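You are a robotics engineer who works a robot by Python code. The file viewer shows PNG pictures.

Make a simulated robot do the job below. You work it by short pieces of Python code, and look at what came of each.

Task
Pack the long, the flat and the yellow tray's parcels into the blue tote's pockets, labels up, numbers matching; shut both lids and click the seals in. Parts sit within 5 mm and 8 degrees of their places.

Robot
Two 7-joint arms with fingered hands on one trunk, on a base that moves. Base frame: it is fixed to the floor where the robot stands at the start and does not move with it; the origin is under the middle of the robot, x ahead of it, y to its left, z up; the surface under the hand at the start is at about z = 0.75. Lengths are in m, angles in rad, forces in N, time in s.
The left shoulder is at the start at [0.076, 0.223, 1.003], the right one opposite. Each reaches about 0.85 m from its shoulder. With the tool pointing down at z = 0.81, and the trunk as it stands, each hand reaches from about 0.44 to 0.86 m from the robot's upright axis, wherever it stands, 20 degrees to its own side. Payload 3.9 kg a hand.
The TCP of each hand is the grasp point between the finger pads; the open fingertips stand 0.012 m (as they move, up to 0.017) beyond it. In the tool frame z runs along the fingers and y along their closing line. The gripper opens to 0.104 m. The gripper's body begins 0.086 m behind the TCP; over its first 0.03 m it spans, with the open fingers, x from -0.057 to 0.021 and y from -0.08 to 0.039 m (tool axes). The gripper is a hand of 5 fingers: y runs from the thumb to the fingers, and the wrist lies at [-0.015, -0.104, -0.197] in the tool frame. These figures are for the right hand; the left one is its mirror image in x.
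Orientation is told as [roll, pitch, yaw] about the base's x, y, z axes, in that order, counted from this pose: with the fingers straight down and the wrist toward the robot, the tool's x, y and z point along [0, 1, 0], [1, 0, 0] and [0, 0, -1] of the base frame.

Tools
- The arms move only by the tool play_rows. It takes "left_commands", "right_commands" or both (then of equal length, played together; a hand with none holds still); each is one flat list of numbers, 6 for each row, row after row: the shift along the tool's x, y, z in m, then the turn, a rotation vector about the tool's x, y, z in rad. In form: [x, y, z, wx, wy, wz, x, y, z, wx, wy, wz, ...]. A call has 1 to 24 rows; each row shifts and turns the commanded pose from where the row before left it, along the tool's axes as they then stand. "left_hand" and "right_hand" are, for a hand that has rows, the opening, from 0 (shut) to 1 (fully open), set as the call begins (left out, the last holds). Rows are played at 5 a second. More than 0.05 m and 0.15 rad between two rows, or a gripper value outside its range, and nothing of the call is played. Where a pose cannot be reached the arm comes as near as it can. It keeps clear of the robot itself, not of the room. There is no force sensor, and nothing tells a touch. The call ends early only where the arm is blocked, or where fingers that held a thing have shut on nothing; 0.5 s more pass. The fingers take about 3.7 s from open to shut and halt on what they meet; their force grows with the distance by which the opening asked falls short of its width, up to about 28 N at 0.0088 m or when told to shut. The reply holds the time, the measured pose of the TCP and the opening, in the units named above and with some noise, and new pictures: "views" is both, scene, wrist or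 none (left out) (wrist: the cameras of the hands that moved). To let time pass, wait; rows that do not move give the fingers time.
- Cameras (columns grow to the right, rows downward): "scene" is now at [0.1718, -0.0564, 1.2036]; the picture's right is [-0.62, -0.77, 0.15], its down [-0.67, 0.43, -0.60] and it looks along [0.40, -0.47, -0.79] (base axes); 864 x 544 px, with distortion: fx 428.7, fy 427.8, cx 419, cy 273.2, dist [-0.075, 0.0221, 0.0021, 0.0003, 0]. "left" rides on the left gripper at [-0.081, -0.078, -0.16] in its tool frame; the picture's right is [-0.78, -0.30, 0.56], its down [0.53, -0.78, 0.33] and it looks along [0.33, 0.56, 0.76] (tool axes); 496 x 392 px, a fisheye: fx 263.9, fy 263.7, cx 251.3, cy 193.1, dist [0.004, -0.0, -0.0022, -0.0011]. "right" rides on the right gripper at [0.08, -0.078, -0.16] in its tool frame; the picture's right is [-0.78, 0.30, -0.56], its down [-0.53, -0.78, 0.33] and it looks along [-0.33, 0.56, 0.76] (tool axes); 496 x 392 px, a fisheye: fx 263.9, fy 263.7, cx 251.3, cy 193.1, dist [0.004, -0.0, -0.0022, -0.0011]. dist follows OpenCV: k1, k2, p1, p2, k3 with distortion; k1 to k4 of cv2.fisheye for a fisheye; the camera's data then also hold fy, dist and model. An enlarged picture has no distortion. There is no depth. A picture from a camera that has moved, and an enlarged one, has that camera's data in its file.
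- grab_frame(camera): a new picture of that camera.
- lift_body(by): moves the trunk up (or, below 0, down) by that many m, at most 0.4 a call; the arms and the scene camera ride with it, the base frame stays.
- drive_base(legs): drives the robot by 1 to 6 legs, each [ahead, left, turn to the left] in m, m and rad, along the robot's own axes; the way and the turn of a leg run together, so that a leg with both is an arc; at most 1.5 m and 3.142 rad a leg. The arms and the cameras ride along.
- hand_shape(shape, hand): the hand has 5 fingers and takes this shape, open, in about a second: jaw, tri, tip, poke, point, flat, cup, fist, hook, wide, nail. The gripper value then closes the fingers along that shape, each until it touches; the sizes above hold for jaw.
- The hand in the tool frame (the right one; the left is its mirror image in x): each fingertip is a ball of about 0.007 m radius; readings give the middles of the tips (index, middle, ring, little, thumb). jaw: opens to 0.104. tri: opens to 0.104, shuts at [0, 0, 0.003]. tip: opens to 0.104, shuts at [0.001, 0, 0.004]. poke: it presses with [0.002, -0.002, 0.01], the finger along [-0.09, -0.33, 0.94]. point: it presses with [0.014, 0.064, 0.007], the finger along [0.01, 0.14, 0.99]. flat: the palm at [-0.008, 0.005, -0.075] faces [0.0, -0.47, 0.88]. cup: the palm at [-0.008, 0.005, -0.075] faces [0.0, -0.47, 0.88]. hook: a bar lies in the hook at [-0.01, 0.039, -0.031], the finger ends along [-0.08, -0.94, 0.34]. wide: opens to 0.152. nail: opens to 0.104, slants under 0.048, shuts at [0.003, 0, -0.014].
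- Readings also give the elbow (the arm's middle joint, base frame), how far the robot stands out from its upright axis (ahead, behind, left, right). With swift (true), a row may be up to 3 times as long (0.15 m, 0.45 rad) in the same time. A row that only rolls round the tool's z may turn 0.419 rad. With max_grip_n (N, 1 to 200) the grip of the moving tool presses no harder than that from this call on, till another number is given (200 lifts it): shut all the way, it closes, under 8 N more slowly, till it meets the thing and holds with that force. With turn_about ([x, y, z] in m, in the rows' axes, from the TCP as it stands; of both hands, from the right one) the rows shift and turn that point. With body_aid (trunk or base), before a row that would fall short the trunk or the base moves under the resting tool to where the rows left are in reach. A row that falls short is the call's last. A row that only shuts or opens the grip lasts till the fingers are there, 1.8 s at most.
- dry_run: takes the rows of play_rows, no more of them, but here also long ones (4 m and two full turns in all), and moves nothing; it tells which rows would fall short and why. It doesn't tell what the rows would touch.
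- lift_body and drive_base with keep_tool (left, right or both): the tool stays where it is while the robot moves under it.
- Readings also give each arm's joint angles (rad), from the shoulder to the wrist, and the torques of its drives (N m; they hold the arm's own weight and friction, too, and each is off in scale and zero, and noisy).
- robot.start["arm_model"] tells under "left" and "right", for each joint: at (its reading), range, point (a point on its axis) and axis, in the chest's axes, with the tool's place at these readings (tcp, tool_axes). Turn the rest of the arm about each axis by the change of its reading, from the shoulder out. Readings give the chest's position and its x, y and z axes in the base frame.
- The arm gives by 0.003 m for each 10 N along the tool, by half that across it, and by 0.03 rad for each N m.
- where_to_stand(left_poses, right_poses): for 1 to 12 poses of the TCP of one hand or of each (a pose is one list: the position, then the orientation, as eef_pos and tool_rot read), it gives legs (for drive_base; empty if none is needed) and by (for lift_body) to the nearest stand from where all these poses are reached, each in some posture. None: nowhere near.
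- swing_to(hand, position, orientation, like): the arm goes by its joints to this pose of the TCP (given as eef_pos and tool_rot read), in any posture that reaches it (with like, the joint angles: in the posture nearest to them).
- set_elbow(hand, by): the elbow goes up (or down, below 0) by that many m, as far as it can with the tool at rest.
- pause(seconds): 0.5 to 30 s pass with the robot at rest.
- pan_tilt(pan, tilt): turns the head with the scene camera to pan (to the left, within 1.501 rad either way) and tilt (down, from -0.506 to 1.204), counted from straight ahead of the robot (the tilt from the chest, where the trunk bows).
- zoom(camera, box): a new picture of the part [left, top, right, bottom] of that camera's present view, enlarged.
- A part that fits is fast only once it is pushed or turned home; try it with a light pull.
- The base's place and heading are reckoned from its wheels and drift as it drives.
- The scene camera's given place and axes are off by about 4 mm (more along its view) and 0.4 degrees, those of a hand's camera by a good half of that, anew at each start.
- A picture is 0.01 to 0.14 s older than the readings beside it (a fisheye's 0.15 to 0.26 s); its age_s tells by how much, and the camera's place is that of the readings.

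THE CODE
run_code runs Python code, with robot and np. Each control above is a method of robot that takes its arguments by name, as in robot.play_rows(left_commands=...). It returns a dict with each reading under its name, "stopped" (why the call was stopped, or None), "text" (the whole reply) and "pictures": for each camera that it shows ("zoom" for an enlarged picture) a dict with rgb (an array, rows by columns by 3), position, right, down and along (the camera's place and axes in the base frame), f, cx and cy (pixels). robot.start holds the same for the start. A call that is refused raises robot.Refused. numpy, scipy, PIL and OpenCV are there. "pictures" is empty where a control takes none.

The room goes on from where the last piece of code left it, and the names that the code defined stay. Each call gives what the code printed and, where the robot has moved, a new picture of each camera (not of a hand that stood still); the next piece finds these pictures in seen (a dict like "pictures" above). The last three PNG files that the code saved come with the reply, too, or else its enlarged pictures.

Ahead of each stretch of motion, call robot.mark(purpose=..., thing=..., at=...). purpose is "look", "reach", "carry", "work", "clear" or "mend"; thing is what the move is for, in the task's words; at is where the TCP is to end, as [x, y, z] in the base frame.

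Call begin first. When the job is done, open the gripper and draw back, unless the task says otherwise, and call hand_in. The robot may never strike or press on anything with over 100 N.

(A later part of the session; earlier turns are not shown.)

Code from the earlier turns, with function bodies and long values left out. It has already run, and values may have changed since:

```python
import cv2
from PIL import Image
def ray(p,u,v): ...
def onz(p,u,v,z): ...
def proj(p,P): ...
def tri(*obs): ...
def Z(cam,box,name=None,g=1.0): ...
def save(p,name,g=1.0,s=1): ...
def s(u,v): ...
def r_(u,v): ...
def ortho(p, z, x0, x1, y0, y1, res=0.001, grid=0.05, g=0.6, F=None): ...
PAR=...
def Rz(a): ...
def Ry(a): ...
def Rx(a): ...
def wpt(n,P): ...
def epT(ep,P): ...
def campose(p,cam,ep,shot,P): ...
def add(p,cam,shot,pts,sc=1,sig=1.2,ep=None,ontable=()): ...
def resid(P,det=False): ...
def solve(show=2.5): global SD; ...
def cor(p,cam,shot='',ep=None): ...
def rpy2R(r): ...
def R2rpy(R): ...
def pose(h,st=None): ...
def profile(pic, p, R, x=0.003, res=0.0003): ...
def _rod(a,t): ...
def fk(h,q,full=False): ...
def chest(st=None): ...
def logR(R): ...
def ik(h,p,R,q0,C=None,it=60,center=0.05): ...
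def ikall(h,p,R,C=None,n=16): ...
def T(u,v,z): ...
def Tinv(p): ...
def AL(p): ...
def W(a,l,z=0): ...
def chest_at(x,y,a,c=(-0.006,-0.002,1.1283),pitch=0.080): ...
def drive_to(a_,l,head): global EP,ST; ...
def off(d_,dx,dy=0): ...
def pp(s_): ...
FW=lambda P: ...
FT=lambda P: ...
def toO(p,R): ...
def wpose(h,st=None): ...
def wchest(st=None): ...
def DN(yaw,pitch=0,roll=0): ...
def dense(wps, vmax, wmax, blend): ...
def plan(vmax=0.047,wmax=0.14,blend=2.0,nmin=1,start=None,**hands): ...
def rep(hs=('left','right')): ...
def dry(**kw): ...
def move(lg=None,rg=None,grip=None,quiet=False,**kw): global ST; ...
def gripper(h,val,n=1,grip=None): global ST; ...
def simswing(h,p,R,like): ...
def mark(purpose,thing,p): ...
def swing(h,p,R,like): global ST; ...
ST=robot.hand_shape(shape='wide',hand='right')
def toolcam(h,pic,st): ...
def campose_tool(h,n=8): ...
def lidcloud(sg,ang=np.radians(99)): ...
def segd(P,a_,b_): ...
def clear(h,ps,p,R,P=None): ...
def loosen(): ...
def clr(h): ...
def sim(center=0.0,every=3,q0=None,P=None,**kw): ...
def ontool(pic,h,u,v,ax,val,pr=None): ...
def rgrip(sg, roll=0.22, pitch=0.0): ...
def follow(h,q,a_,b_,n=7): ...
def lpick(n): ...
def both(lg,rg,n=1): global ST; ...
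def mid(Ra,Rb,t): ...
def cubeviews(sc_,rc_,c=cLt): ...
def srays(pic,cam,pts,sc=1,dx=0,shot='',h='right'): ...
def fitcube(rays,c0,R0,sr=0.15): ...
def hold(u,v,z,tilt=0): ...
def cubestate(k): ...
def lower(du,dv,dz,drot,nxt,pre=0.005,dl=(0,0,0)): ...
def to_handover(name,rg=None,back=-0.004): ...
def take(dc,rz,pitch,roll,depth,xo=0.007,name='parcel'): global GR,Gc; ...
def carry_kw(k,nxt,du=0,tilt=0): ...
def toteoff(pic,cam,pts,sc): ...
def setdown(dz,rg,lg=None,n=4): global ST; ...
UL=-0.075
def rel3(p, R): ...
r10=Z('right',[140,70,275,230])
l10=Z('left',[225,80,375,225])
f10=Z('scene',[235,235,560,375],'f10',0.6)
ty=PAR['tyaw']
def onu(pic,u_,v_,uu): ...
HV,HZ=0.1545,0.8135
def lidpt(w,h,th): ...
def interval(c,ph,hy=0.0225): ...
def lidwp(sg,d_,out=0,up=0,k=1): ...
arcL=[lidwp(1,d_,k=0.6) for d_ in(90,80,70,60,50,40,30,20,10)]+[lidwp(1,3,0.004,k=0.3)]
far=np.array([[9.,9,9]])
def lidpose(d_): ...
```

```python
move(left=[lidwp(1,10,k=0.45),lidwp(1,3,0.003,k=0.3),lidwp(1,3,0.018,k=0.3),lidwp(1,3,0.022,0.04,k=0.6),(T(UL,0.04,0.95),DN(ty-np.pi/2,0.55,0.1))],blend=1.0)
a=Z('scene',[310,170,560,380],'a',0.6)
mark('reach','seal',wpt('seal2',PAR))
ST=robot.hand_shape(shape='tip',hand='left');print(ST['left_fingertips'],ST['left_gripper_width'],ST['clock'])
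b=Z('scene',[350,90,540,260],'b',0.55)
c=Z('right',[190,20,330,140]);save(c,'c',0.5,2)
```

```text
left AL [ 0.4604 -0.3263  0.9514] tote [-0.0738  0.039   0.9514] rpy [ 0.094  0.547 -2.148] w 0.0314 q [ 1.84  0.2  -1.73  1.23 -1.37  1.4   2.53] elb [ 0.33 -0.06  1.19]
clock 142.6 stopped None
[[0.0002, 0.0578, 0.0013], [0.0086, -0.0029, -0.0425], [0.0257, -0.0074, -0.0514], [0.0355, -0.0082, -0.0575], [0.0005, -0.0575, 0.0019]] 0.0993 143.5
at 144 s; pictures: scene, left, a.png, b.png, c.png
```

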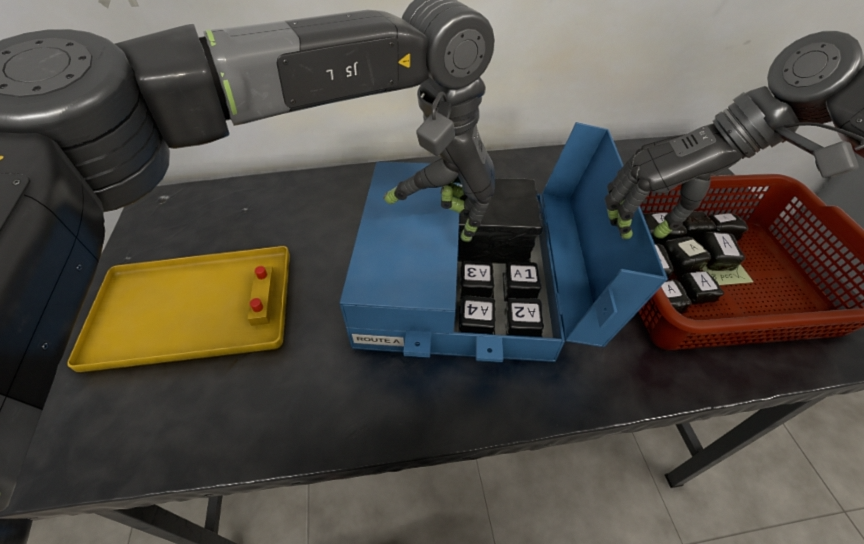

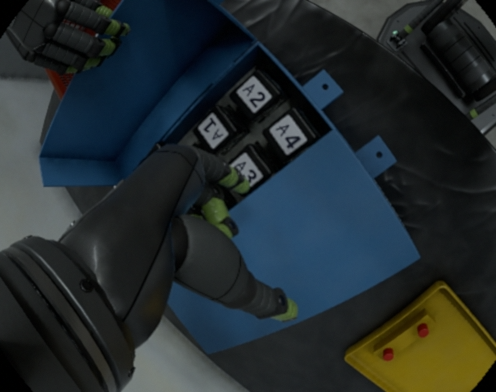

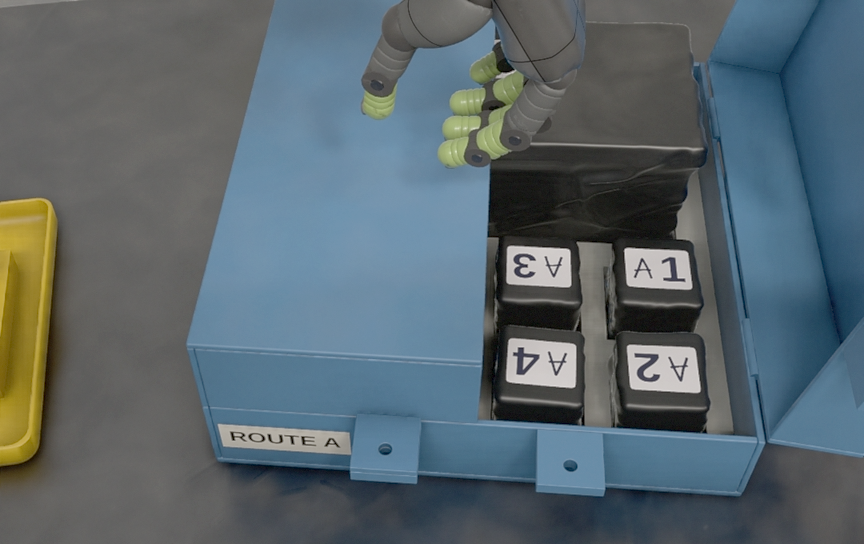

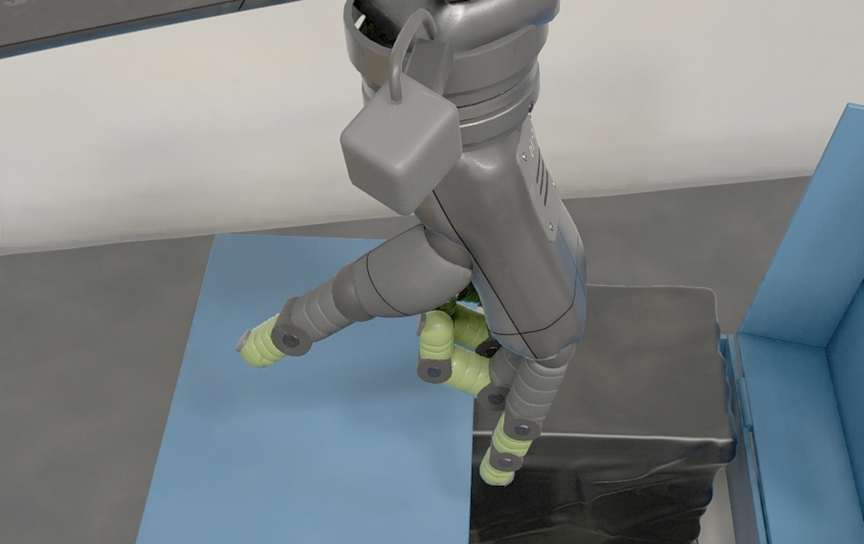

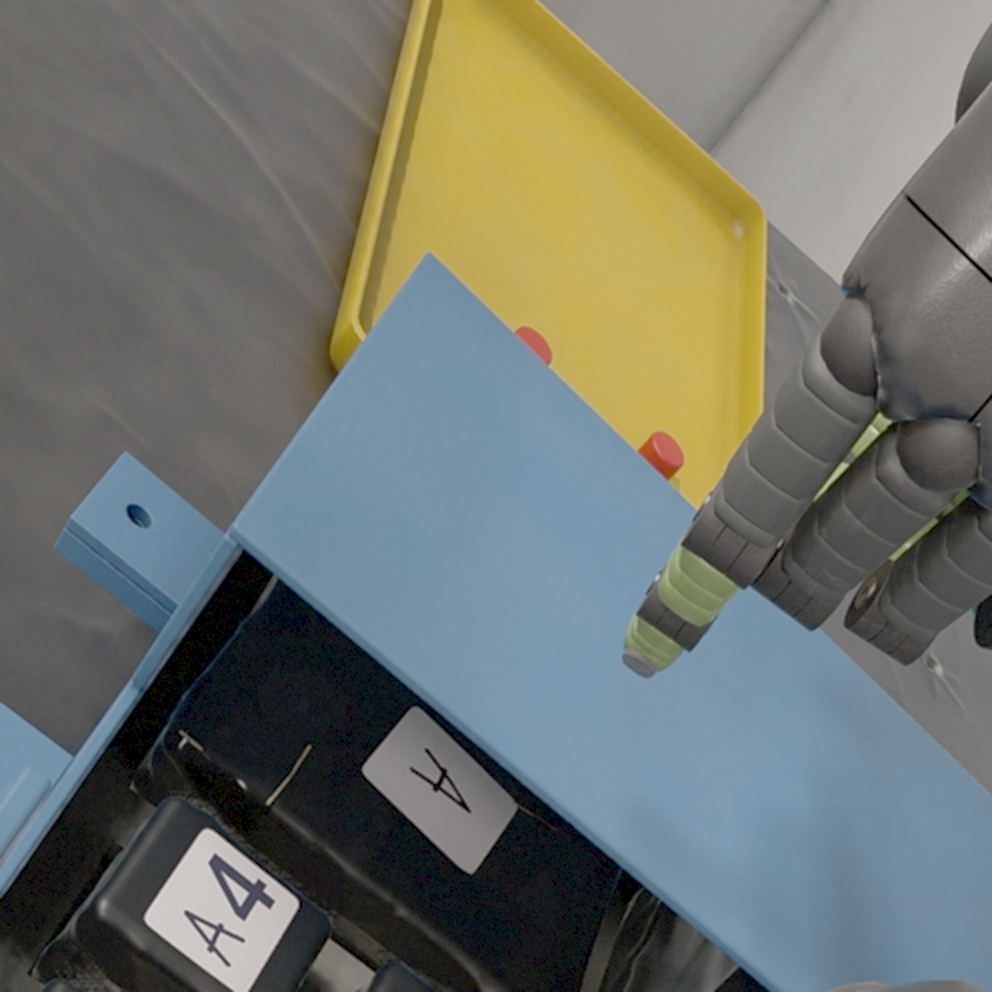

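```python
RS=DN(ty-np.pi/2,0,0.65);PIN=np.array([0,0,0.003])
def spos(n): X=wpt(n,PAR).copy();X[2]=0.7845;return X-RS@PIN
kw=dict(left=[(spos('seal2')+Rz(ty)@[-0.03,-0.04,0.16],mid(wpose('left')[1],RS,0.8)),(spos('seal2')+[0,0,0.035],RS,0.7)],
 right=[lidwp(-1,d_,k=0.5) for d_ in(90,80,70,60,50,40,30,20)]+[lidwp(-1,11,0.003,k=0.3)])
sim(P=far,**kw);dry(**kw)
sim(P=far,left=kw['left']+[(spos('seal2'),RS),(spos('seal2')+[0,0,0.07],RS),(T(-0.2,0.24,0.87),RS),(T(-0.1855,0.05,0.86),RS),(T(-0.1855,0.05,0.825),RS),(T(-0.1855,-0.05,0.86),RS),(T(-0.1855,-0.05,0.825),RS)])
```

```text
left 0 [-0.075  0.04   0.952] [ 1.84  0.2  -1.73  1.22 -1.37  1.4   2.53] 0.0 mg 0.47 [ 0.34 -0.06  1.18] clr 14.793
left 3 [-0.096  0.111  0.95 ] [ 1.86  0.56 -1.72  1.64 -1.47  1.22  2.57] 0.0 mg 0.44 [0.33 0.06 1.18] clr 14.707
left 6 [-0.131  0.23   0.948] [ 1.8   1.13 -1.68  2.01 -1.51  0.95  2.3 ] 0.0 mg 0.5 [0.24 0.22 1.15] clr 14.636
left 9 [-0.133  0.292  0.898] [ 1.63  1.36 -1.71  1.99 -1.36  0.67  1.86] 0.0 mg 0.53 [0.18 0.26 1.12] clr 14.638
left 12 [-0.116  0.314  0.828] [ 1.42  1.33 -1.73  1.82 -1.07  0.46  1.41] 0.0 mg 0.69 [0.19 0.26 1.1 ] clr 14.65
left 13 [-0.115  0.316  0.822] [ 1.4   1.33 -1.72  1.8  -1.04  0.45  1.36] 0.0 mg 0.71 [0.19 0.26 1.1 ] clr 14.651
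right 0 [-0.073 -0.238  0.948] [ 1.64  0.82 -1.49  1.23  2.14 -1.39 -1.2 ] 0.0 mg 0.62 [ 0.09 -0.73  1.13] clr 15.283
right 3 [-0.075 -0.194  0.962] [ 1.72  0.72 -1.54  1.3   2.04 -1.38 -1.02] 0.0 mg 0.63 [ 0.11 -0.71  1.14] clr 15.233
right 6 [-0.075 -0.125  0.965] [ 1.8   0.5  -1.63  1.3   1.92 -1.4  -0.8 ] 0.0 mg 0.61 [ 0.16 -0.66  1.17] clr 15.138
right 9 [-0.075 -0.062  0.937] [ 1.8   0.25 -1.72  1.18  1.83 -1.43 -0.67] 0.0 mg 0.58 [ 0.2  -0.59  1.17] clr 15.06
right 12 [-0.075 -0.026  0.905] [ 1.77  0.06 -1.79  1.04  1.77 -1.45 -0.63] 0.0 mg 0.46 [ 0.23 -0.54  1.16] clr 15.024
right 13 [-0.075 -0.024  0.903] [ 1.76  0.05 -1.8   1.02  1.77 -1.46 -0.63] 0.0 mg 0.45 [ 0.23 -0.53  1.16] clr 15.022
rows 13 every row is in reach
left fingertips at the last pose, as now bent (base frame): [[0.412, -0.254, 0.818], [0.428, -0.192, 0.859], [0.436, -0.193, 0.876], [0.441, -0.195, 0.887], [0.474, -0.156, 0.818]]
right fingertips at the last pose, as now bent (base frame): [[0.294, -0.498, 0.886], [0.309, -0.507, 0.886], [0.325, -0.513, 0.888], [0.342, -0.513, 0.897], [0.281, -0.531, 0.914]]
left 0 [-0.075  0.04   0.952] [ 1.84  0.2  -1.73  1.22 -1.37  1.4   2.53] 0.0 mg 0.47 [ 0.34 -0.06  1.18] clr 14.793
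left 3 [-0.101  0.128  0.95 ] [ 1.86  0.63 -1.72  1.71 -1.49  1.18  2.56] 0.0 mg 0.45 [0.32 0.08 1.18] clr 14.692
left 6 [-0.138  0.258  0.944] [ 1.77  1.25 -1.67  2.04 -1.47  0.88  2.16] 0.0 mg 0.48 [0.21 0.24 1.14] clr 14.633
left 9 [-0.125  0.302  0.865] [ 1.55  1.35 -1.73  1.92 -1.27  0.56  1.69] 0.0 mg 0.59 [0.18 0.26 1.11] clr 14.642
left 12 [-0.116  0.315  0.825] [ 1.41  1.33 -1.72  1.81 -1.05  0.46  1.37] 0.0 mg 0.7 [0.18 0.26 1.1 ] clr 14.65
left 15 [-0.188  0.241  0.868] [ 1.56  1.42 -1.82  2.23 -1.72  0.43  2.15] 0.0 mg 0.28 [0.16 0.27 1.11] clr 14.641
left 18 [-0.19   0.106  0.863] [ 1.43  1.01 -1.7   2.3  -2.44  0.67  3.  ] 0.0 mg 0.01 [0.26 0.19 1.08] clr 14.685
left 21 [-0.186  0.004  0.841] [ 1.12  0.64 -1.43  2.17 -2.59  0.95  3.  ] 0.001 mg 0.0 [0.29 0.09 0.99] clr 14.798
left 24 [-0.186 -0.05   0.825] [ 1.05  0.45 -1.4   2.06 -2.67  1.03  3.  ] 0.0 mg 0.0 [0.29 0.04 0.96] clr 14.859
at 144 s; pictures: scene
```

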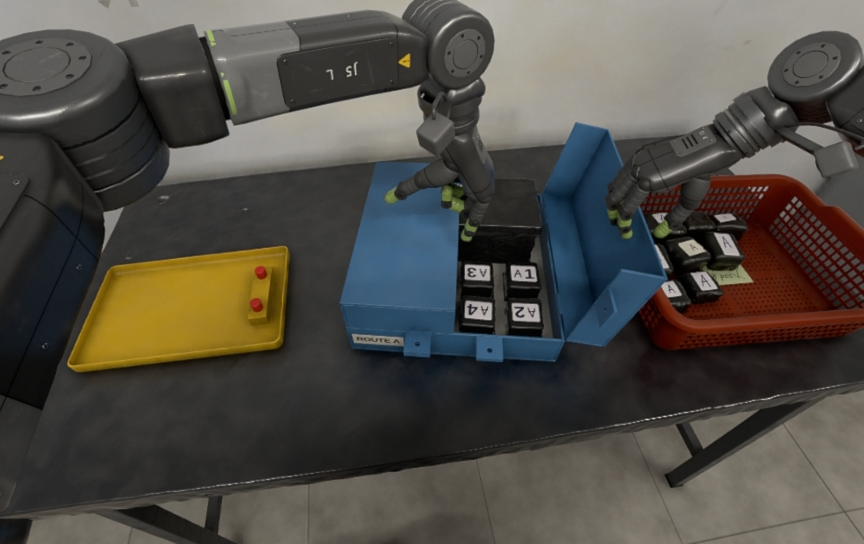

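```python
for roll,dy in((0.65,0),(0.8,0),(0.9,0),(0.8,-0.1),(0.8,0.15)):
    R_=DN(ty-np.pi/2+dy,0,roll);print(roll,dy,'cam',Rz(-ty)@R_@[-0.081,-0.078,-0.16])
    q=np.array([1.4,1.33,-1.72,1.8,-1.04,0.45,1.36]);P0=spos('seal2')
    for P_ in(P0,T(-0.2,0.24,0.87),T(-0.1855,0.05,0.83),T(-0.1855,-0.05,0.83)):
        for t in np.linspace(0,1,5): q,e_,mg,ps=ik('left',P0+(P_-P0)*t,R_,q,wchest(),12,0)
        P0=P_;print('  ',q.round(2),round(e_,4),round(mg,2),AL(ps[3]).round(2))
```

```text
0.65 0 cam [-0.1613  0.078   0.0784]
   [ 1.31  1.29 -1.71  1.75 -0.95  0.4   1.23] 0.0 0.76 [0.19 0.25 1.09]
   [ 1.6   1.45 -1.87  2.27 -1.75  0.43  2.17] 0.0 0.24 [0.15 0.28 1.12]
   [ 1.17  0.8  -1.52  2.21 -2.58  0.81  3.  ] 0.0014 0.0 [0.28 0.14 1.02]
   [ 1.06  0.45 -1.4   2.07 -2.66  1.04  3.  ] 0.0001 0.0 [0.29 0.04 0.96]
0.8 0 cam [-0.1712  0.078   0.0534]
   [ 1.15  1.32 -1.6   1.8  -0.8   0.25  0.94] 0.0 0.72 [0.18 0.26 1.08]
   [ 1.58  1.49 -1.93  2.32 -2.13  0.29  2.39] 0.0 0.19 [0.14 0.28 1.12]
   [ 1.02  0.81 -1.45  2.26 -2.83  0.84  3.  ] 0.0004 0.0 [0.26 0.14 0.99]
   [ 0.97  0.45 -1.4   2.11 -2.86  1.05  3.  ] 0.0102 0.0 [0.28 0.04 0.94]
0.9 0 cam [-0.1757  0.078   0.036 ]
   [ 0.91  1.33 -1.38  1.82 -0.63  0.19  0.65] 0.0 0.7 [0.17 0.26 1.06]
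   [ 2.03  1.48 -2.48  2.34  0.36 -0.2  -0.2 ] 0.0 0.09 [0.14 0.28 1.13]
   [ 1.47  0.75 -2.02  2.27 -0.08 -0.82  0.42] 0.0 0.24 [0.31 0.12 1.07]
   [ 1.43  0.4  -1.94  2.13  0.03 -1.01  0.44] 0.0 0.39 [0.34 0.01 1.05]
0.8 -0.1 cam [-0.1626  0.0947  0.0534]
   [ 1.13  1.31 -1.56  1.74 -0.67  0.38  0.75] 0.0 0.78 [0.18 0.26 1.07]
   [ 1.51  1.49 -1.84  2.27 -1.63  0.29  1.84] 0.0 0.24 [0.14 0.28 1.11]
   [ 1.16  0.85 -1.58  2.23 -2.76  0.69  2.98] 0.0 0.02 [0.27 0.15 1.02]
   [ 1.09  0.51 -1.51  2.1  -2.81  0.91  3.  ] 0.0 0.0 [0.3  0.05 0.97]
0.8 0.15 cam [-0.1809  0.0515  0.0534]
   [ 1.73  1.26 -2.33  1.88 -1.3  -0.07  1.64] 0.0 0.24 [0.2  0.25 1.12]
   [ 2.14  1.39 -2.57  2.39  0.26 -0.38  0.12] 0.0004 0.0 [0.16 0.27 1.14]
   [ 1.62  0.62 -2.13  2.28  0.03 -0.97  0.66] 0.0 0.24 [0.33 0.08 1.11]
   [ 1.58  0.29 -2.03  2.11  0.17 -1.11  0.68] 0.0 0.41 [ 0.34 -0.03  1.09]
at 144 s; pictures: none, as the robot has not moved
```

```python
RS=DN(ty-np.pi/2,0,0.7)
for dy in(0.6,0.8):
    RP=DN(ty-np.pi/2+dy,0,0.7);print(dy)
    def spos(n): X=wpt(n,PAR).copy();X[2]=0.7845;return X-RP@PIN
    wl=[(spos('seal2')+Rz(ty)@[-0.01,-0.04,0.15],mid(wpose('left')[1],RP,0.75)),(spos('seal2')+[0,0,0.035],RP,0.8)]
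    sim(P=far,every=2,left=wl+[(spos('seal2'),RP),(spos('seal2')+[0,0,0.07],RP),(T(-0.21,0.2,0.87),mid(RP,RS,0.3)),(T(-0.1855,0.05,0.86),RS),(T(-0.1855,0.05,0.825),RS),(T(-0.1855,-0.05,0.825),RS)])
```

```text
0.6
left 0 [-0.075  0.04   0.952] [ 1.84  0.2  -1.73  1.22 -1.37  1.4   2.53] 0.0 mg 0.47 [ 0.34 -0.06  1.18] clr 14.793
left 2 [-0.084  0.084  0.949] [ 1.87  0.4  -1.75  1.49 -1.46  1.28  2.66] 0.0 mg 0.34 [0.34 0.01 1.19] clr 14.739
left 4 [-0.104  0.176  0.943] [ 1.91  0.78 -1.81  1.89 -1.72  1.1   2.87] 0.0 mg 0.14 [0.3  0.13 1.18] clr 14.662
left 6 [-0.121  0.261  0.932] [ 1.88  1.14 -1.86  2.13 -2.01  0.93  2.97] 0.0 mg 0.04 [0.24 0.22 1.16] clr 14.631
left 8 [-0.119  0.297  0.872] [ 1.46  1.28 -1.63  2.15 -2.4   0.77  3.  ] 0.029 mg 0.0 [0.2  0.25 1.1 ] clr 14.651
left 10 [-0.115  0.314  0.81 ] [ 0.63  1.22 -0.92  2.07 -2.66  0.7   3.  ] 0.017 mg 0.0 [0.17 0.25 1.02] clr 14.705
left 12 [-0.128  0.298  0.854] [ 0.62  1.24 -0.81  2.19 -2.55  0.81  3.  ] 0.001 mg 0.0 [0.16 0.26 1.03] clr 14.698
left 14 [-0.185  0.23   0.866] [ 0.5   1.15 -0.71  2.42 -2.63  0.99  3.  ] 0.002 mg 0.0 [0.16 0.24 1.  ] clr 14.724
left 16 [-0.201  0.146  0.866] [ 0.59  0.94 -0.83  2.44 -2.63  1.1   2.87] 0.0 mg 0.07 [0.19 0.2  0.95] clr 14.775
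left 18 [-0.188  0.064  0.852] [ 0.71  0.73 -0.97  2.29 -2.55  1.06  2.67] 0.0 mg 0.23 [0.22 0.14 0.93] clr 14.823
left 20 [-0.186 -0.004  0.825] [ 0.71  0.51 -1.06  2.16 -2.68  1.09  2.67] 0.0 mg 0.18 [0.23 0.07 0.89] clr 14.886
left 22 [-0.186 -0.05   0.825] [ 0.74  0.37 -1.1   2.08 -2.75  1.14  2.69] 0.0 mg 0.11 [0.23 0.03 0.88] clr 14.913
0.8
left 0 [-0.075  0.04   0.952] [ 1.84  0.2  -1.73  1.22 -1.37  1.4   2.53] 0.0 mg 0.47 [ 0.34 -0.06  1.18] clr 14.793
left 2 [-0.084  0.082  0.949] [ 1.87  0.38 -1.76  1.48 -1.46  1.29  2.69] 0.0 mg 0.31 [0.34 0.   1.19] clr 14.742
left 4 [-0.102  0.17   0.944] [ 1.93  0.73 -1.83  1.87 -1.74  1.13  2.97] 0.0 mg 0.03 [0.31 0.11 1.19] clr 14.668
left 6 [-0.12   0.254  0.935] [ 1.7   1.08 -1.62  2.13 -2.1   1.14  3.  ] 0.032 mg 0.0 [0.25 0.21 1.13] clr 14.649
left 8 [-0.12   0.294  0.881] [ 0.98  1.16 -1.04  2.18 -2.48  1.11  3.  ] 0.039 mg 0.0 [0.21 0.23 1.04] clr 14.693
left 10 [-0.115  0.313  0.813] [ 0.35  0.97 -0.52  2.1  -2.78  1.02  3.  ] 0.001 mg 0.0 [0.15 0.22 0.94] clr 14.779
left 12 [-0.124  0.304  0.849] [ 0.39  0.99 -0.49  2.19 -2.72  1.11  3.  ] 0.0 mg 0.0 [0.16 0.22 0.95] clr 14.769
left 14 [-0.178  0.239  0.866] [ 0.37  0.96 -0.53  2.41 -2.75  1.23  3.  ] 0.0 mg 0.0 [0.15 0.21 0.94] clr 14.782
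left 16 [-0.204  0.166  0.868] [ 0.44  0.84 -0.67  2.48 -2.75  1.28  2.9 ] 0.0 mg 0.03 [0.17 0.18 0.92] clr 14.813
left 18 [-0.192  0.091  0.863] [ 0.58  0.71 -0.8   2.36 -2.61  1.19  2.68] 0.0 mg 0.15 [0.2  0.14 0.91] clr 14.839
left 20 [-0.186  0.034  0.833] [ 0.62  0.59 -0.91  2.22 -2.59  1.09  2.55] 0.0 mg 0.27 [0.21 0.1  0.89] clr 14.872
left 22 [-0.185 -0.039  0.825] [ 0.65  0.36 -1.01  2.1  -2.75  1.17  2.59] 0.0 mg 0.12 [0.21 0.03 0.87] clr 14.913
left 23 [-0.185 -0.05   0.825] [ 0.66  0.33 -1.02  2.08 -2.76  1.18  2.6 ] 0.0 mg 0.1 [0.21 0.02 0.87] clr 14.913
at 144 s; pictures: none, as the robot has not moved
```

```python
RP=DN(ty-np.pi/2+0.55,0,0.7)
def spos(n): X=wpt(n,PAR).copy();X[2]=0.7845;return X-RP@PIN
q0=np.array(ST['left_joint angles']);c,Rc=wchest()
q1,e_,mg,ps=ik('left',spos('seal2')+[0,0,0.06],RP,[1.6,1.2,-2.0,2.1,0.1,-0.7,0.4],wchest(),center=0);print(q1,e_)
wl=[]
for t in np.linspace(0,1,11)[1:]:
    p_,R_=fk('left',q0+(q1-q0)*t);wl.append((Rc@p_+c,Rc@R_));print(Tinv(wl[-1][0]).round(3),(R2rpy(wl[-1][1])-[0,0,ty]).round(2),'idx',Tinv(wl[-1][0]+wl[-1][1]@[0,.06,0]).round(3))
wl.append((spos('seal2')+[0,0,0.035],RP,0.6))
sim(P=far,every=2,left=wl+[(spos('seal2'),RP),(spos('seal2')+[0,0,0.07],RP),(T(-0.21,0.2,0.87),mid(RP,RS,0.5)),(T(-0.1855,0.05,0.86),RS),(T(-0.1855,0.05,0.825),RS),(T(-0.1855,-0.05,0.825),RS)])
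dry(left=wl)
```

```text
[ 1.7236  1.3007 -2.0756  2.1066  0.4407 -0.5421  0.2402] 1.6883057536160649e-16
[-0.083  0.031  0.937] [ 0.09  0.32 -1.75] idx [-0.093 -0.025  0.918]
[-0.09   0.023  0.932] [ 0.16  0.1  -1.84] idx [-0.106 -0.035  0.926]
[-0.09   0.019  0.936] [ 0.28 -0.09 -1.87] idx [-0.108 -0.038  0.941]
[-0.083  0.025  0.944] [ 0.42 -0.25 -1.86] idx [-0.1   -0.03   0.959]
[-0.069  0.045  0.952] [ 0.56 -0.35 -1.8 ] idx [-0.082 -0.01   0.973]
[-0.053  0.081  0.953] [ 0.67 -0.4  -1.68] idx [-0.059  0.026  0.976]
[-0.043  0.131  0.942] [ 0.73 -0.4  -1.52] idx [-0.04   0.076  0.965]
[-0.046  0.192  0.919] [ 0.75 -0.33 -1.33] idx [-0.032  0.136  0.938]
[-0.069  0.255  0.885] [ 0.74 -0.19 -1.15] idx [-0.045  0.202  0.897]
[-0.115  0.315  0.847] [ 0.7  -0.   -1.02] idx [-0.083  0.264  0.847]
left 0 [-0.075  0.04   0.952] [ 1.84  0.2  -1.73  1.22 -1.37  1.4   2.53] 0.0 mg 0.47 [ 0.34 -0.06  1.18] clr 14.793
left 2 [-0.079  0.036  0.945] [ 1.8   0.26 -1.68  1.28 -1.34  1.34  2.45] 0.0 mg 0.56 [ 0.34 -0.04  1.17] clr 14.783
left 4 [-0.086  0.027  0.934] [ 1.71  0.38 -1.58  1.37 -1.27  1.22  2.25] 0.0 mg 0.75 [0.34 0.   1.14] clr 14.768
left 6 [-0.09   0.021  0.935] [ 1.59  0.51 -1.47  1.47 -1.2   1.06  2.07] 0.0 mg 0.91 [0.34 0.04 1.11] clr 14.755
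left 8 [-0.083  0.027  0.944] [ 1.46  0.65 -1.36  1.58 -1.15  0.87  1.92] 0.0 mg 0.93 [0.32 0.09 1.08] clr 14.744
left 10 [-0.064  0.057  0.952] [ 1.33  0.8  -1.29  1.7  -1.17  0.62  1.86] 0.0 mg 0.81 [0.3  0.14 1.06] clr 14.729
left 12 [-0.047  0.117  0.944] [ 1.31  0.97 -1.36  1.82 -1.4   0.33  2.05] 0.0 mg 0.69 [0.27 0.18 1.06] clr 14.7
left 14 [-0.049  0.195  0.916] [ 1.22  1.12 -1.35  1.94 -2.2   0.32  2.8 ] 0.0 mg 0.2 [0.23 0.22 1.06] clr 14.684
left 16 [-0.081  0.27   0.876] [ 1.01  1.24 -1.2   2.05 -2.48  0.52  3.  ] 0.002 mg 0.0 [0.19 0.25 1.06] clr 14.68
left 18 [-0.114  0.314  0.827] [ 0.77  1.27 -1.04  2.08 -2.58  0.64  3.  ] 0.007 mg 0.0 [0.17 0.26 1.04] clr 14.687
left 20 [-0.116  0.313  0.83 ] [ 0.71  1.27 -0.97  2.09 -2.55  0.66  2.99] 0.0 mg 0.01 [0.17 0.26 1.04] clr 14.69
left 22 [-0.158  0.263  0.863] [ 0.74  1.3  -0.96  2.29 -2.52  0.74  2.98] 0.0 mg 0.02 [0.16 0.26 1.05] clr 14.682
left 24 [-0.203  0.188  0.868] [ 0.74  1.2  -1.    2.44 -2.57  0.86  2.95] 0.0 mg 0.05 [0.18 0.24 1.03] clr 14.703
left 26 [-0.193  0.098  0.863] [ 0.84  0.9  -1.08  2.36 -2.54  0.98  2.82] 0.0 mg 0.16 [0.23 0.18 0.97] clr 14.765
left 28 [-0.186  0.034  0.833] [ 0.84  0.69 -1.17  2.22 -2.61  0.98  2.77] 0.0 mg 0.24 [0.25 0.12 0.94] clr 14.819
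left 30 [-0.186 -0.039  0.825] [ 0.85  0.45 -1.22  2.1  -2.73  1.08  2.82] 0.0 mg 0.13 [0.26 0.05 0.91] clr 14.888
left 31 [-0.186 -0.05   0.825] [ 0.85  0.41 -1.22  2.08 -2.75  1.1   2.82] 0.0 mg 0.12 [0.26 0.03 0.91] clr 14.898
rows 20 every row is in reach
left fingertips at the last pose, as now bent (base frame): [[0.442, -0.264, 0.818], [0.421, -0.202, 0.858], [0.428, -0.198, 0.875], [0.433, -0.197, 0.887], [0.444, -0.148, 0.818]]
at 144 s; pictures: scene
```

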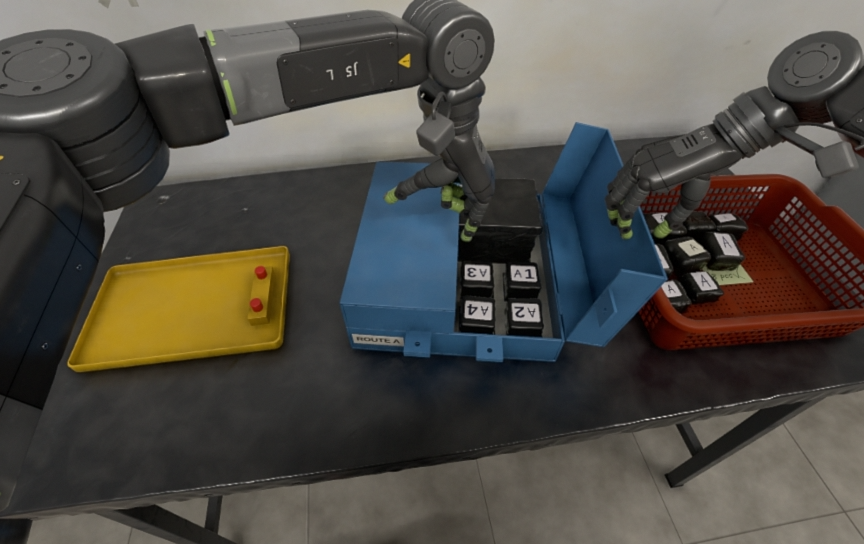

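```python
swing('left',spos('seal2')+[0,0,0.075],RP,q1)
mark('work','right lid',lidwp(-1,11)[0])
move(right=[lidwp(-1,d_,k=0.5) for d_ in(90,80,70,60,50,40,30,20)]+[lidwp(-1,11.5,0.002,k=0.3)],left=[(spos('seal2')+[0,0,0.03],RP)],lg=0.33,blend=1.2)
print(ST['left_fingertips'])
a=Z('scene',[380,190,590,380],'a',0.6)
l11=Z('left',[205,170,365,330]);save(l11,'l11',0.6,2)
```

```text
left AL [ 0.4834 -0.048   0.8613] tote [-0.1158  0.315   0.8613] rpy [ 0.698 -0.002 -1.594] w 0.098 q [ 1.72  1.32 -2.01  2.12  0.55 -0.56  0.14] elb [0.18 0.25 1.12]
clock 147.0 stopped None
right AL [ 0.4438 -0.3902  0.9067] tote [-0.0752 -0.0271  0.9067] rpy [-0.003  0.66   1.008] w 0.0321 q [ 1.76  0.08 -1.78  1.05  1.75 -1.46 -0.64] elb [ 0.23 -0.54  1.16]
left AL [ 0.4855 -0.0479  0.8173] tote [-0.1138  0.3156  0.8173] rpy [ 0.697 -0.001 -1.595] w 0.0323 q [ 1.55  1.27 -1.97  2.06  0.32 -0.52  0.31] elb [0.19 0.24 1.11]
clock 150.4 stopped None
[[-0.0002, 0.0235, 0.0039], [0.0086, -0.0043, -0.0469], [0.0247, -0.007, -0.0547], [0.037, -0.0081, -0.0618], [-0.0002, -0.0249, 0.0028]]
at 150 s; pictures: scene, right, left, a.png, l11.png
```

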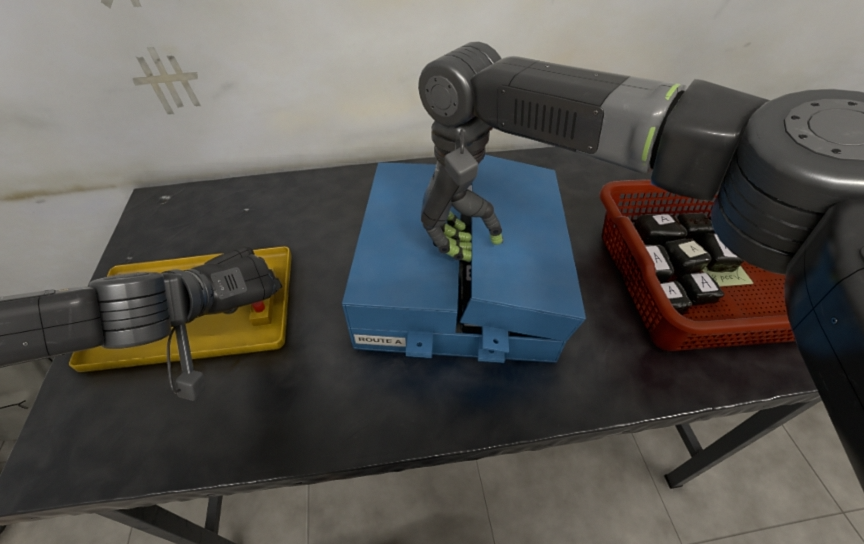

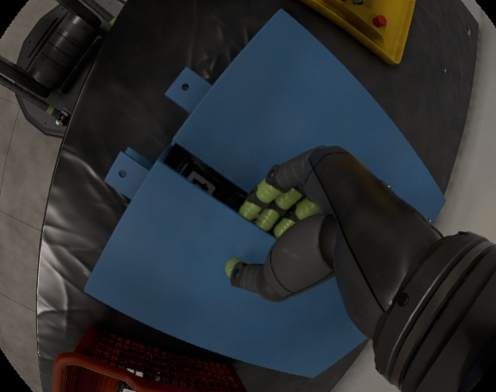

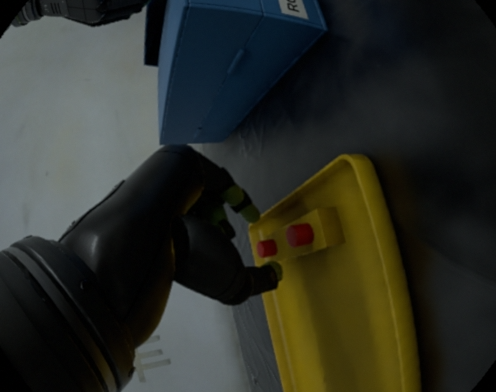

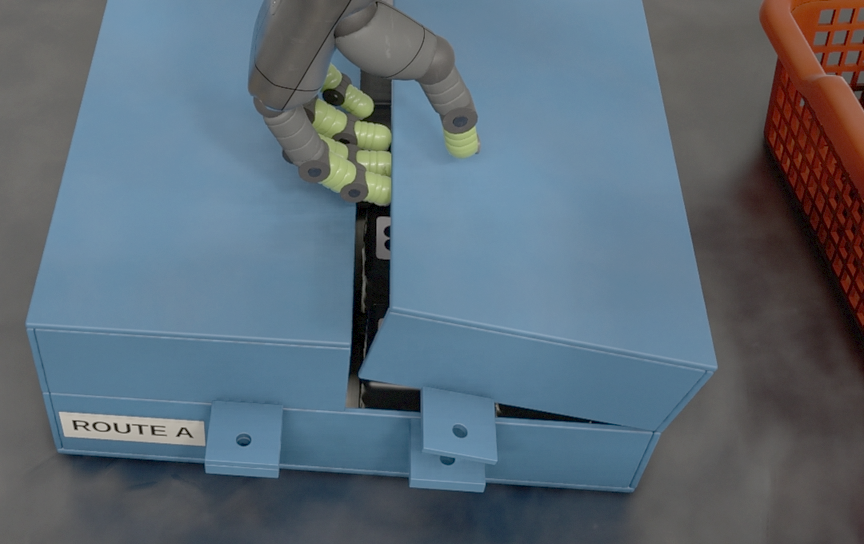

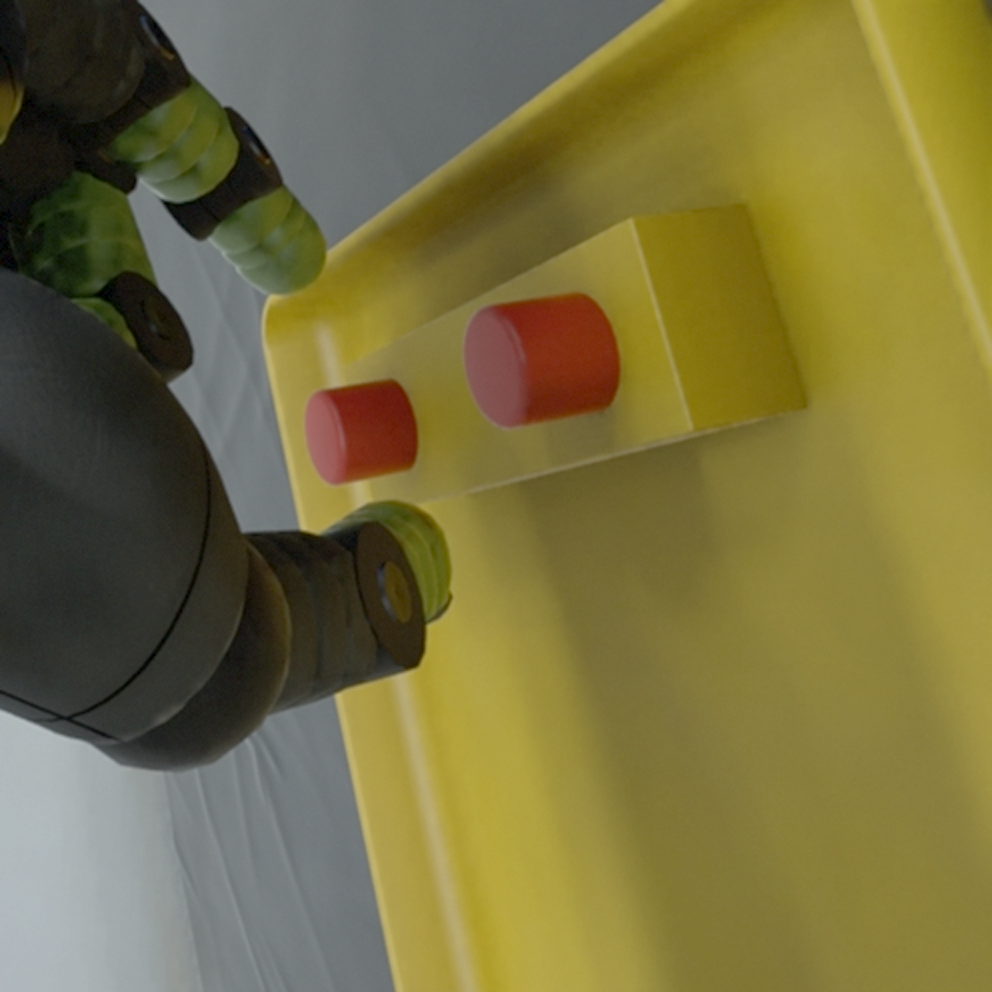

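```python
c_=cor(l11,'left')
for n,uv in dict(seal2=(496,366),seal1=(324,437),hFR=(634,218),hFL=(694,432)).items(): print(n,wpt(n,PAR),proj(c_,wpt(n,PAR))[0]*2+.5,uv)
add(l11,'left',16,dict(seal2=(496,366),seal1=(324,437),hFR=(634,218),hFL=(694,432)),2,1.0)
loosen();solve();ty=PAR['tyaw']
print(wpt('seal2',PAR),wpt('seal1',PAR),PAR['hFL_z'],PAR['hFR_z']);pp('left16_t0 left16_t1 left16_t2 left16_r0 left16_r1 left16_r2')
def overlay(pic,cam,h,name,extra=(),shot=''):
    c_=cor(pic,cam,shot);im=cv2.resize((255*(pic['rgb']/255.)**0.55).astype(np.uint8),None,fx=2,fy=2,interpolation=cv2.INTER_CUBIC);p,R=wpose(h)
    for X,r in [(p+R@np.array(ST[h+'_fingertips'][i]),0.007) for i in(0,4)]+[(x,0.001) for x in extra]:
        uv=proj(c_,X)[0]*2+.5;rr=2*pic['f']*r/((X-c_['position'])@c_['along']);cv2.circle(im,(int(uv[0]),int(uv[1])),int(rr),(255,0,255),1)
    Image.fromarray(im).save(name+'.png')
overlay(l11,'left','left','o',[wpt('seal2',PAR),wpt('seal2',PAR)-[0,0,0.016]])
```

```text
seal2 [ 0.4428 -0.2064  0.7905] [475.1127 376.4958] (496, 366)
seal1 [ 0.5084 -0.2301  0.7906] [310.595  445.8974] (324, 437)
hFR [ 0.4194 -0.2137  0.7743] [612.2453 229.3176] (634, 218)
hFL [ 0.4292 -0.1862  0.7749] [668.1943 437.5793] (694, 432)
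rms mm 0.64 [('scene8', 'tabLFL', np.float64(1.5))]
scene [ 2.7338  3.6916  6.9068  3.7754 -3.222   7.6574]
left [-2.6069  0.595   0.626  -3.1851  3.8435 -0.2615]
right [-1.1645  1.2657 -4.3332  1.8613  0.5702  1.4773]
[ 0.4428 -0.2063  0.7888] [ 0.5084 -0.23    0.7891] 0.7732078752451901 0.7727406316067839
{'left16_t0': -0.001, 'left16_t1': 0.0004, 'left16_t2': 0.0005, 'left16_r0': -0.0009, 'left16_r1': -0.0007, 'left16_r2': -0.0002}
at 150 s; pictures: o.png
```

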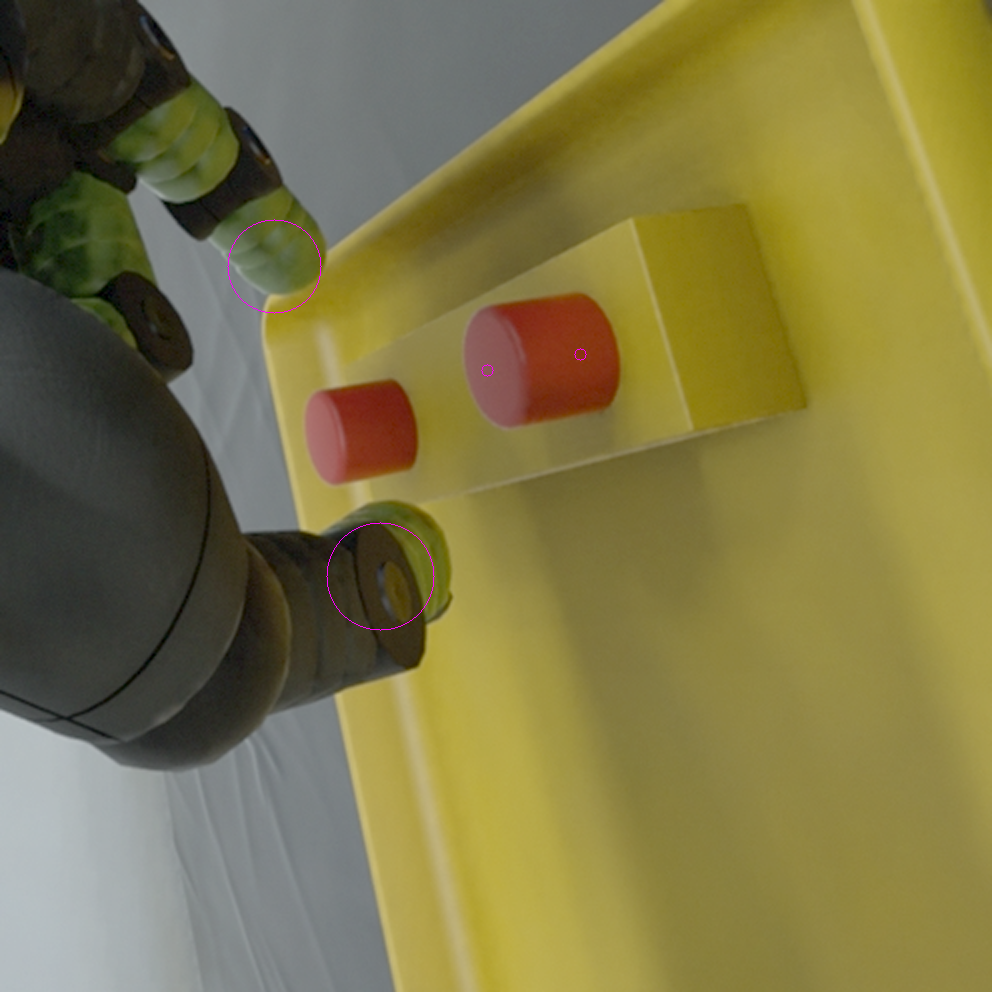

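```python
def spos(n): X=wpt(n,PAR).copy();X[2]=0.7828;return X-RP@(PIN+[0,0.0013,0])
mark('reach','front seal',spos('seal2'))
move(right=[lidwp(-1,11.5,0.022,k=0.2),lidwp(-1,11.5,0.022,0.035,k=0.7),(T(-0.13,-0.21,0.94),DN(ty+np.pi/2,0.1)),(T(-0.14,-0.25,0.91),DN(ty+np.pi/2))],left=[(spos('seal2'),RP)],blend=1.2)
print(wpose('left')[0]-spos('seal2'))
a=Z('scene',[330,240,600,390],'a',0.6)
l11=Z('left',[205,170,335,310]);overlay(l11,'left','left','o',[wpt('seal2',PAR),wpt('seal2',PAR)-[0,0,0.016]])
b=Z('scene',[210,255,310,345],'b',0.6)
```

```text
right AL [ 0.3244 -0.5924  0.909 ] tote [-0.1444 -0.2515  0.909 ] rpy [0.   0.   0.99] w 0.0311 q [ 1.58  1.04 -1.54  1.57  2.12 -1.24 -1.15] elb [ 0.03 -0.77  1.12]
left AL [ 0.4822 -0.0483  0.786 ] tote [-0.1166  0.3144  0.786 ] rpy [ 0.699  0.006 -1.584] w 0.0323 q [ 1.42  1.24 -1.94  2.01  0.16 -0.52  0.43] elb [0.2  0.24 1.09]
clock 153.6 stopped None
[-0.002  -0.0006  0.0009]
at 154 s; pictures: scene, right, left, a.png, o.png, b.png
```

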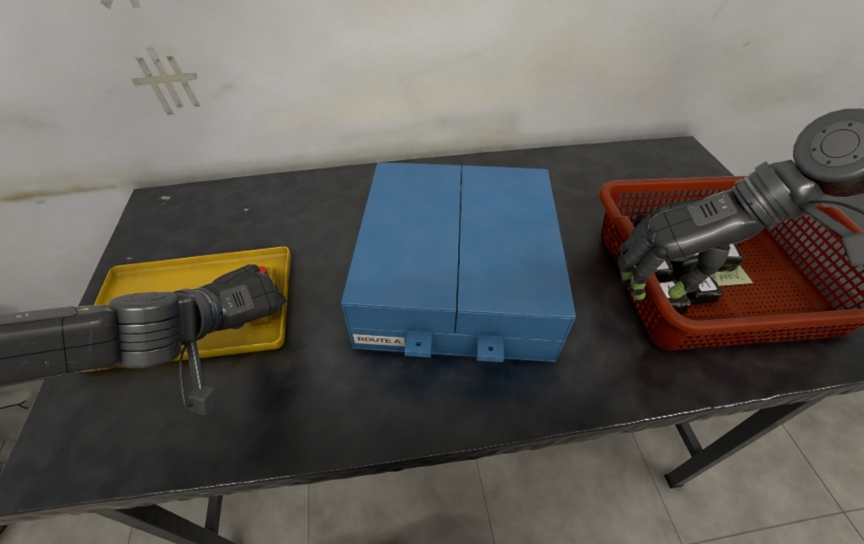

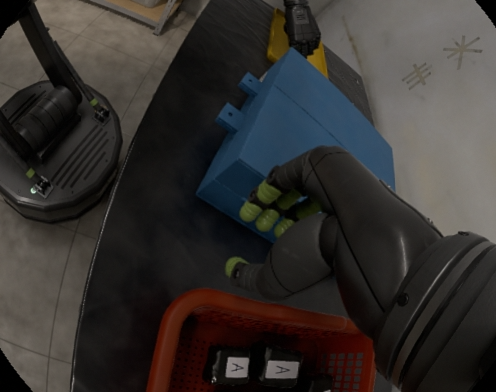

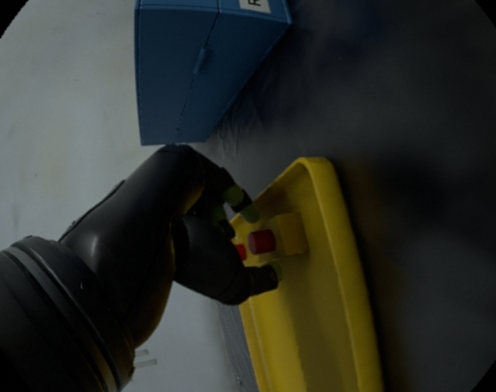

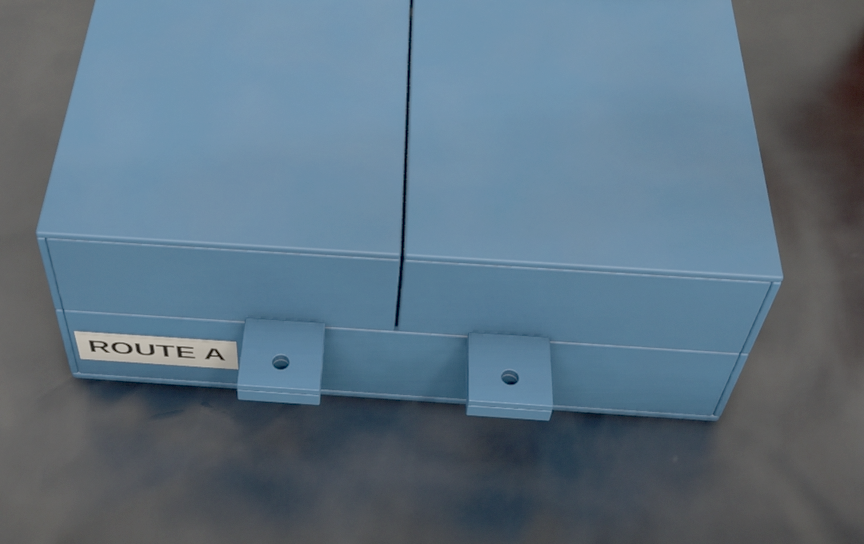

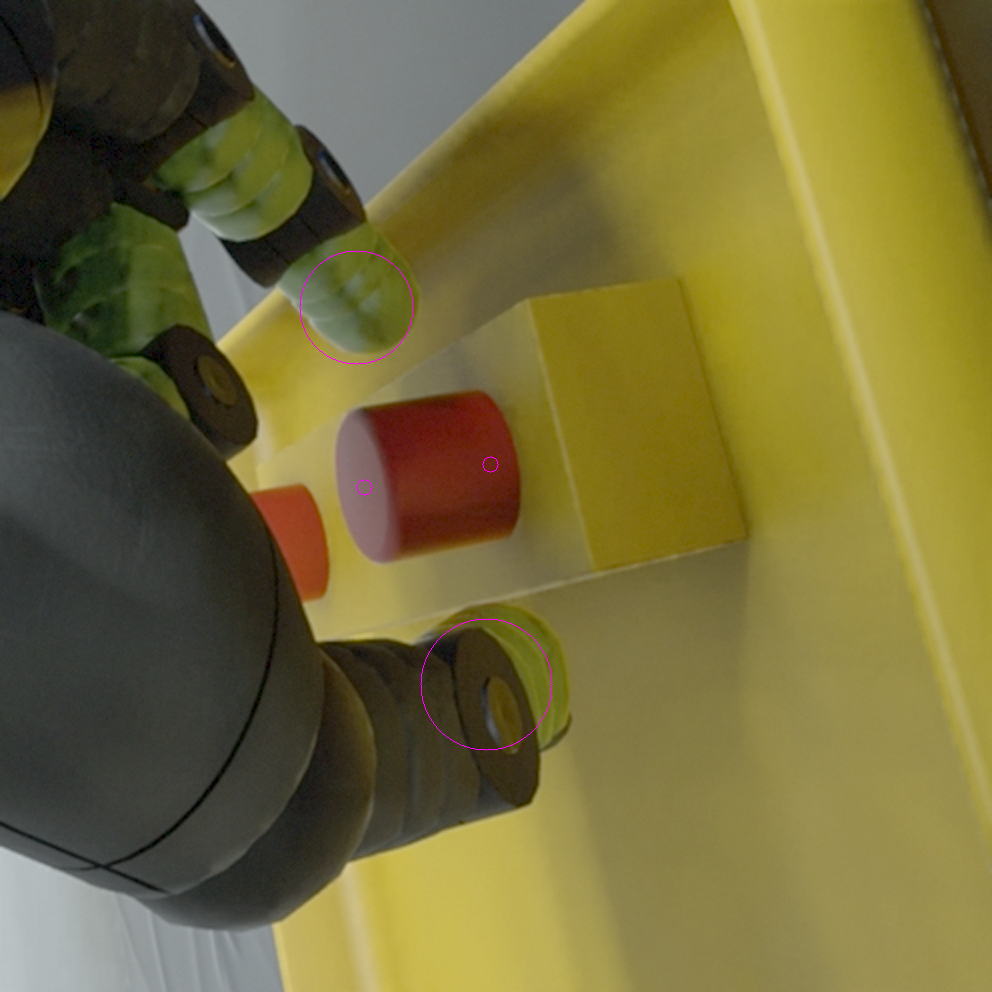

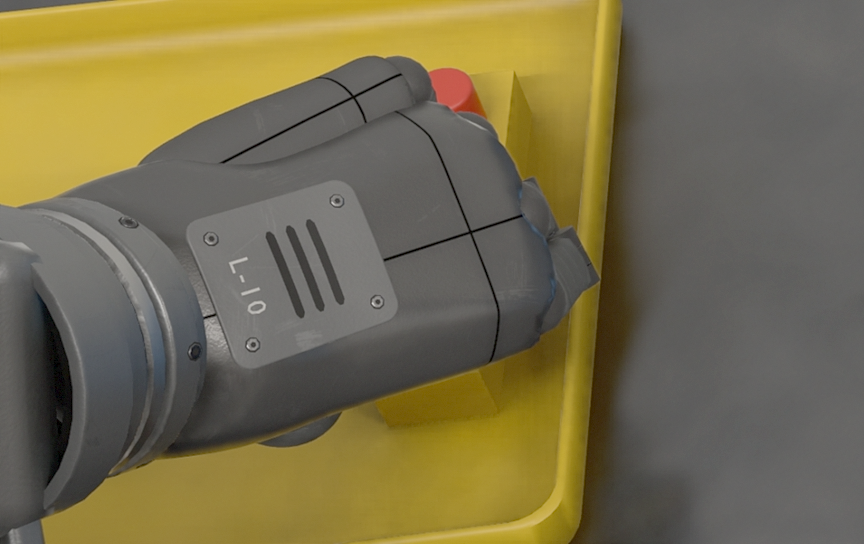

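```python
print(wpose('left'), spos('seal2'))
rep()
```

```text
(array([ 0.4389, -0.2055,  0.786 ]), array([[ 0.7654, -0.0131,  0.6435],
       [-0.0139, -0.9999, -0.0039],
       [ 0.6434, -0.006 , -0.7655]])) [ 0.4408 -0.205   0.7851]
left AL [ 0.4822 -0.0483  0.786 ] tote [-0.1166  0.3144  0.786 ] rpy [ 0.699  0.006 -1.584] w 0.0323 q [ 1.42  1.24 -1.94  2.01  0.16 -0.52  0.43] elb [0.2  0.24 1.09]
right AL [ 0.3244 -0.5924  0.909 ] tote [-0.1444 -0.2515  0.909 ] rpy [0.   0.   0.99] w 0.0311 q [ 1.58  1.04 -1.54  1.57  2.12 -1.24 -1.15] elb [ 0.03 -0.77  1.12]
clock 153.6 stopped None
at 154 s; pictures: none, as the robot has not moved
```

```python
print(ST['left_fingertips'])
p=robot.grab_frame(camera='left')['pictures']['left'];save(p,'l.png',1.0,2)
Z('left',[205,170,335,310],'lz.png')
Z('scene',[190,230,340,340],'sz.png')
```

```text
[[-0.0002, 0.0235, 0.0039], [0.0086, -0.0043, -0.0469], [0.0247, -0.007, -0.0547], [0.037, -0.0081, -0.0618], [-0.0002, -0.0249, 0.0028]]
at 154 s; pictures: l.png.png, lz.png.png, sz.png.png
```

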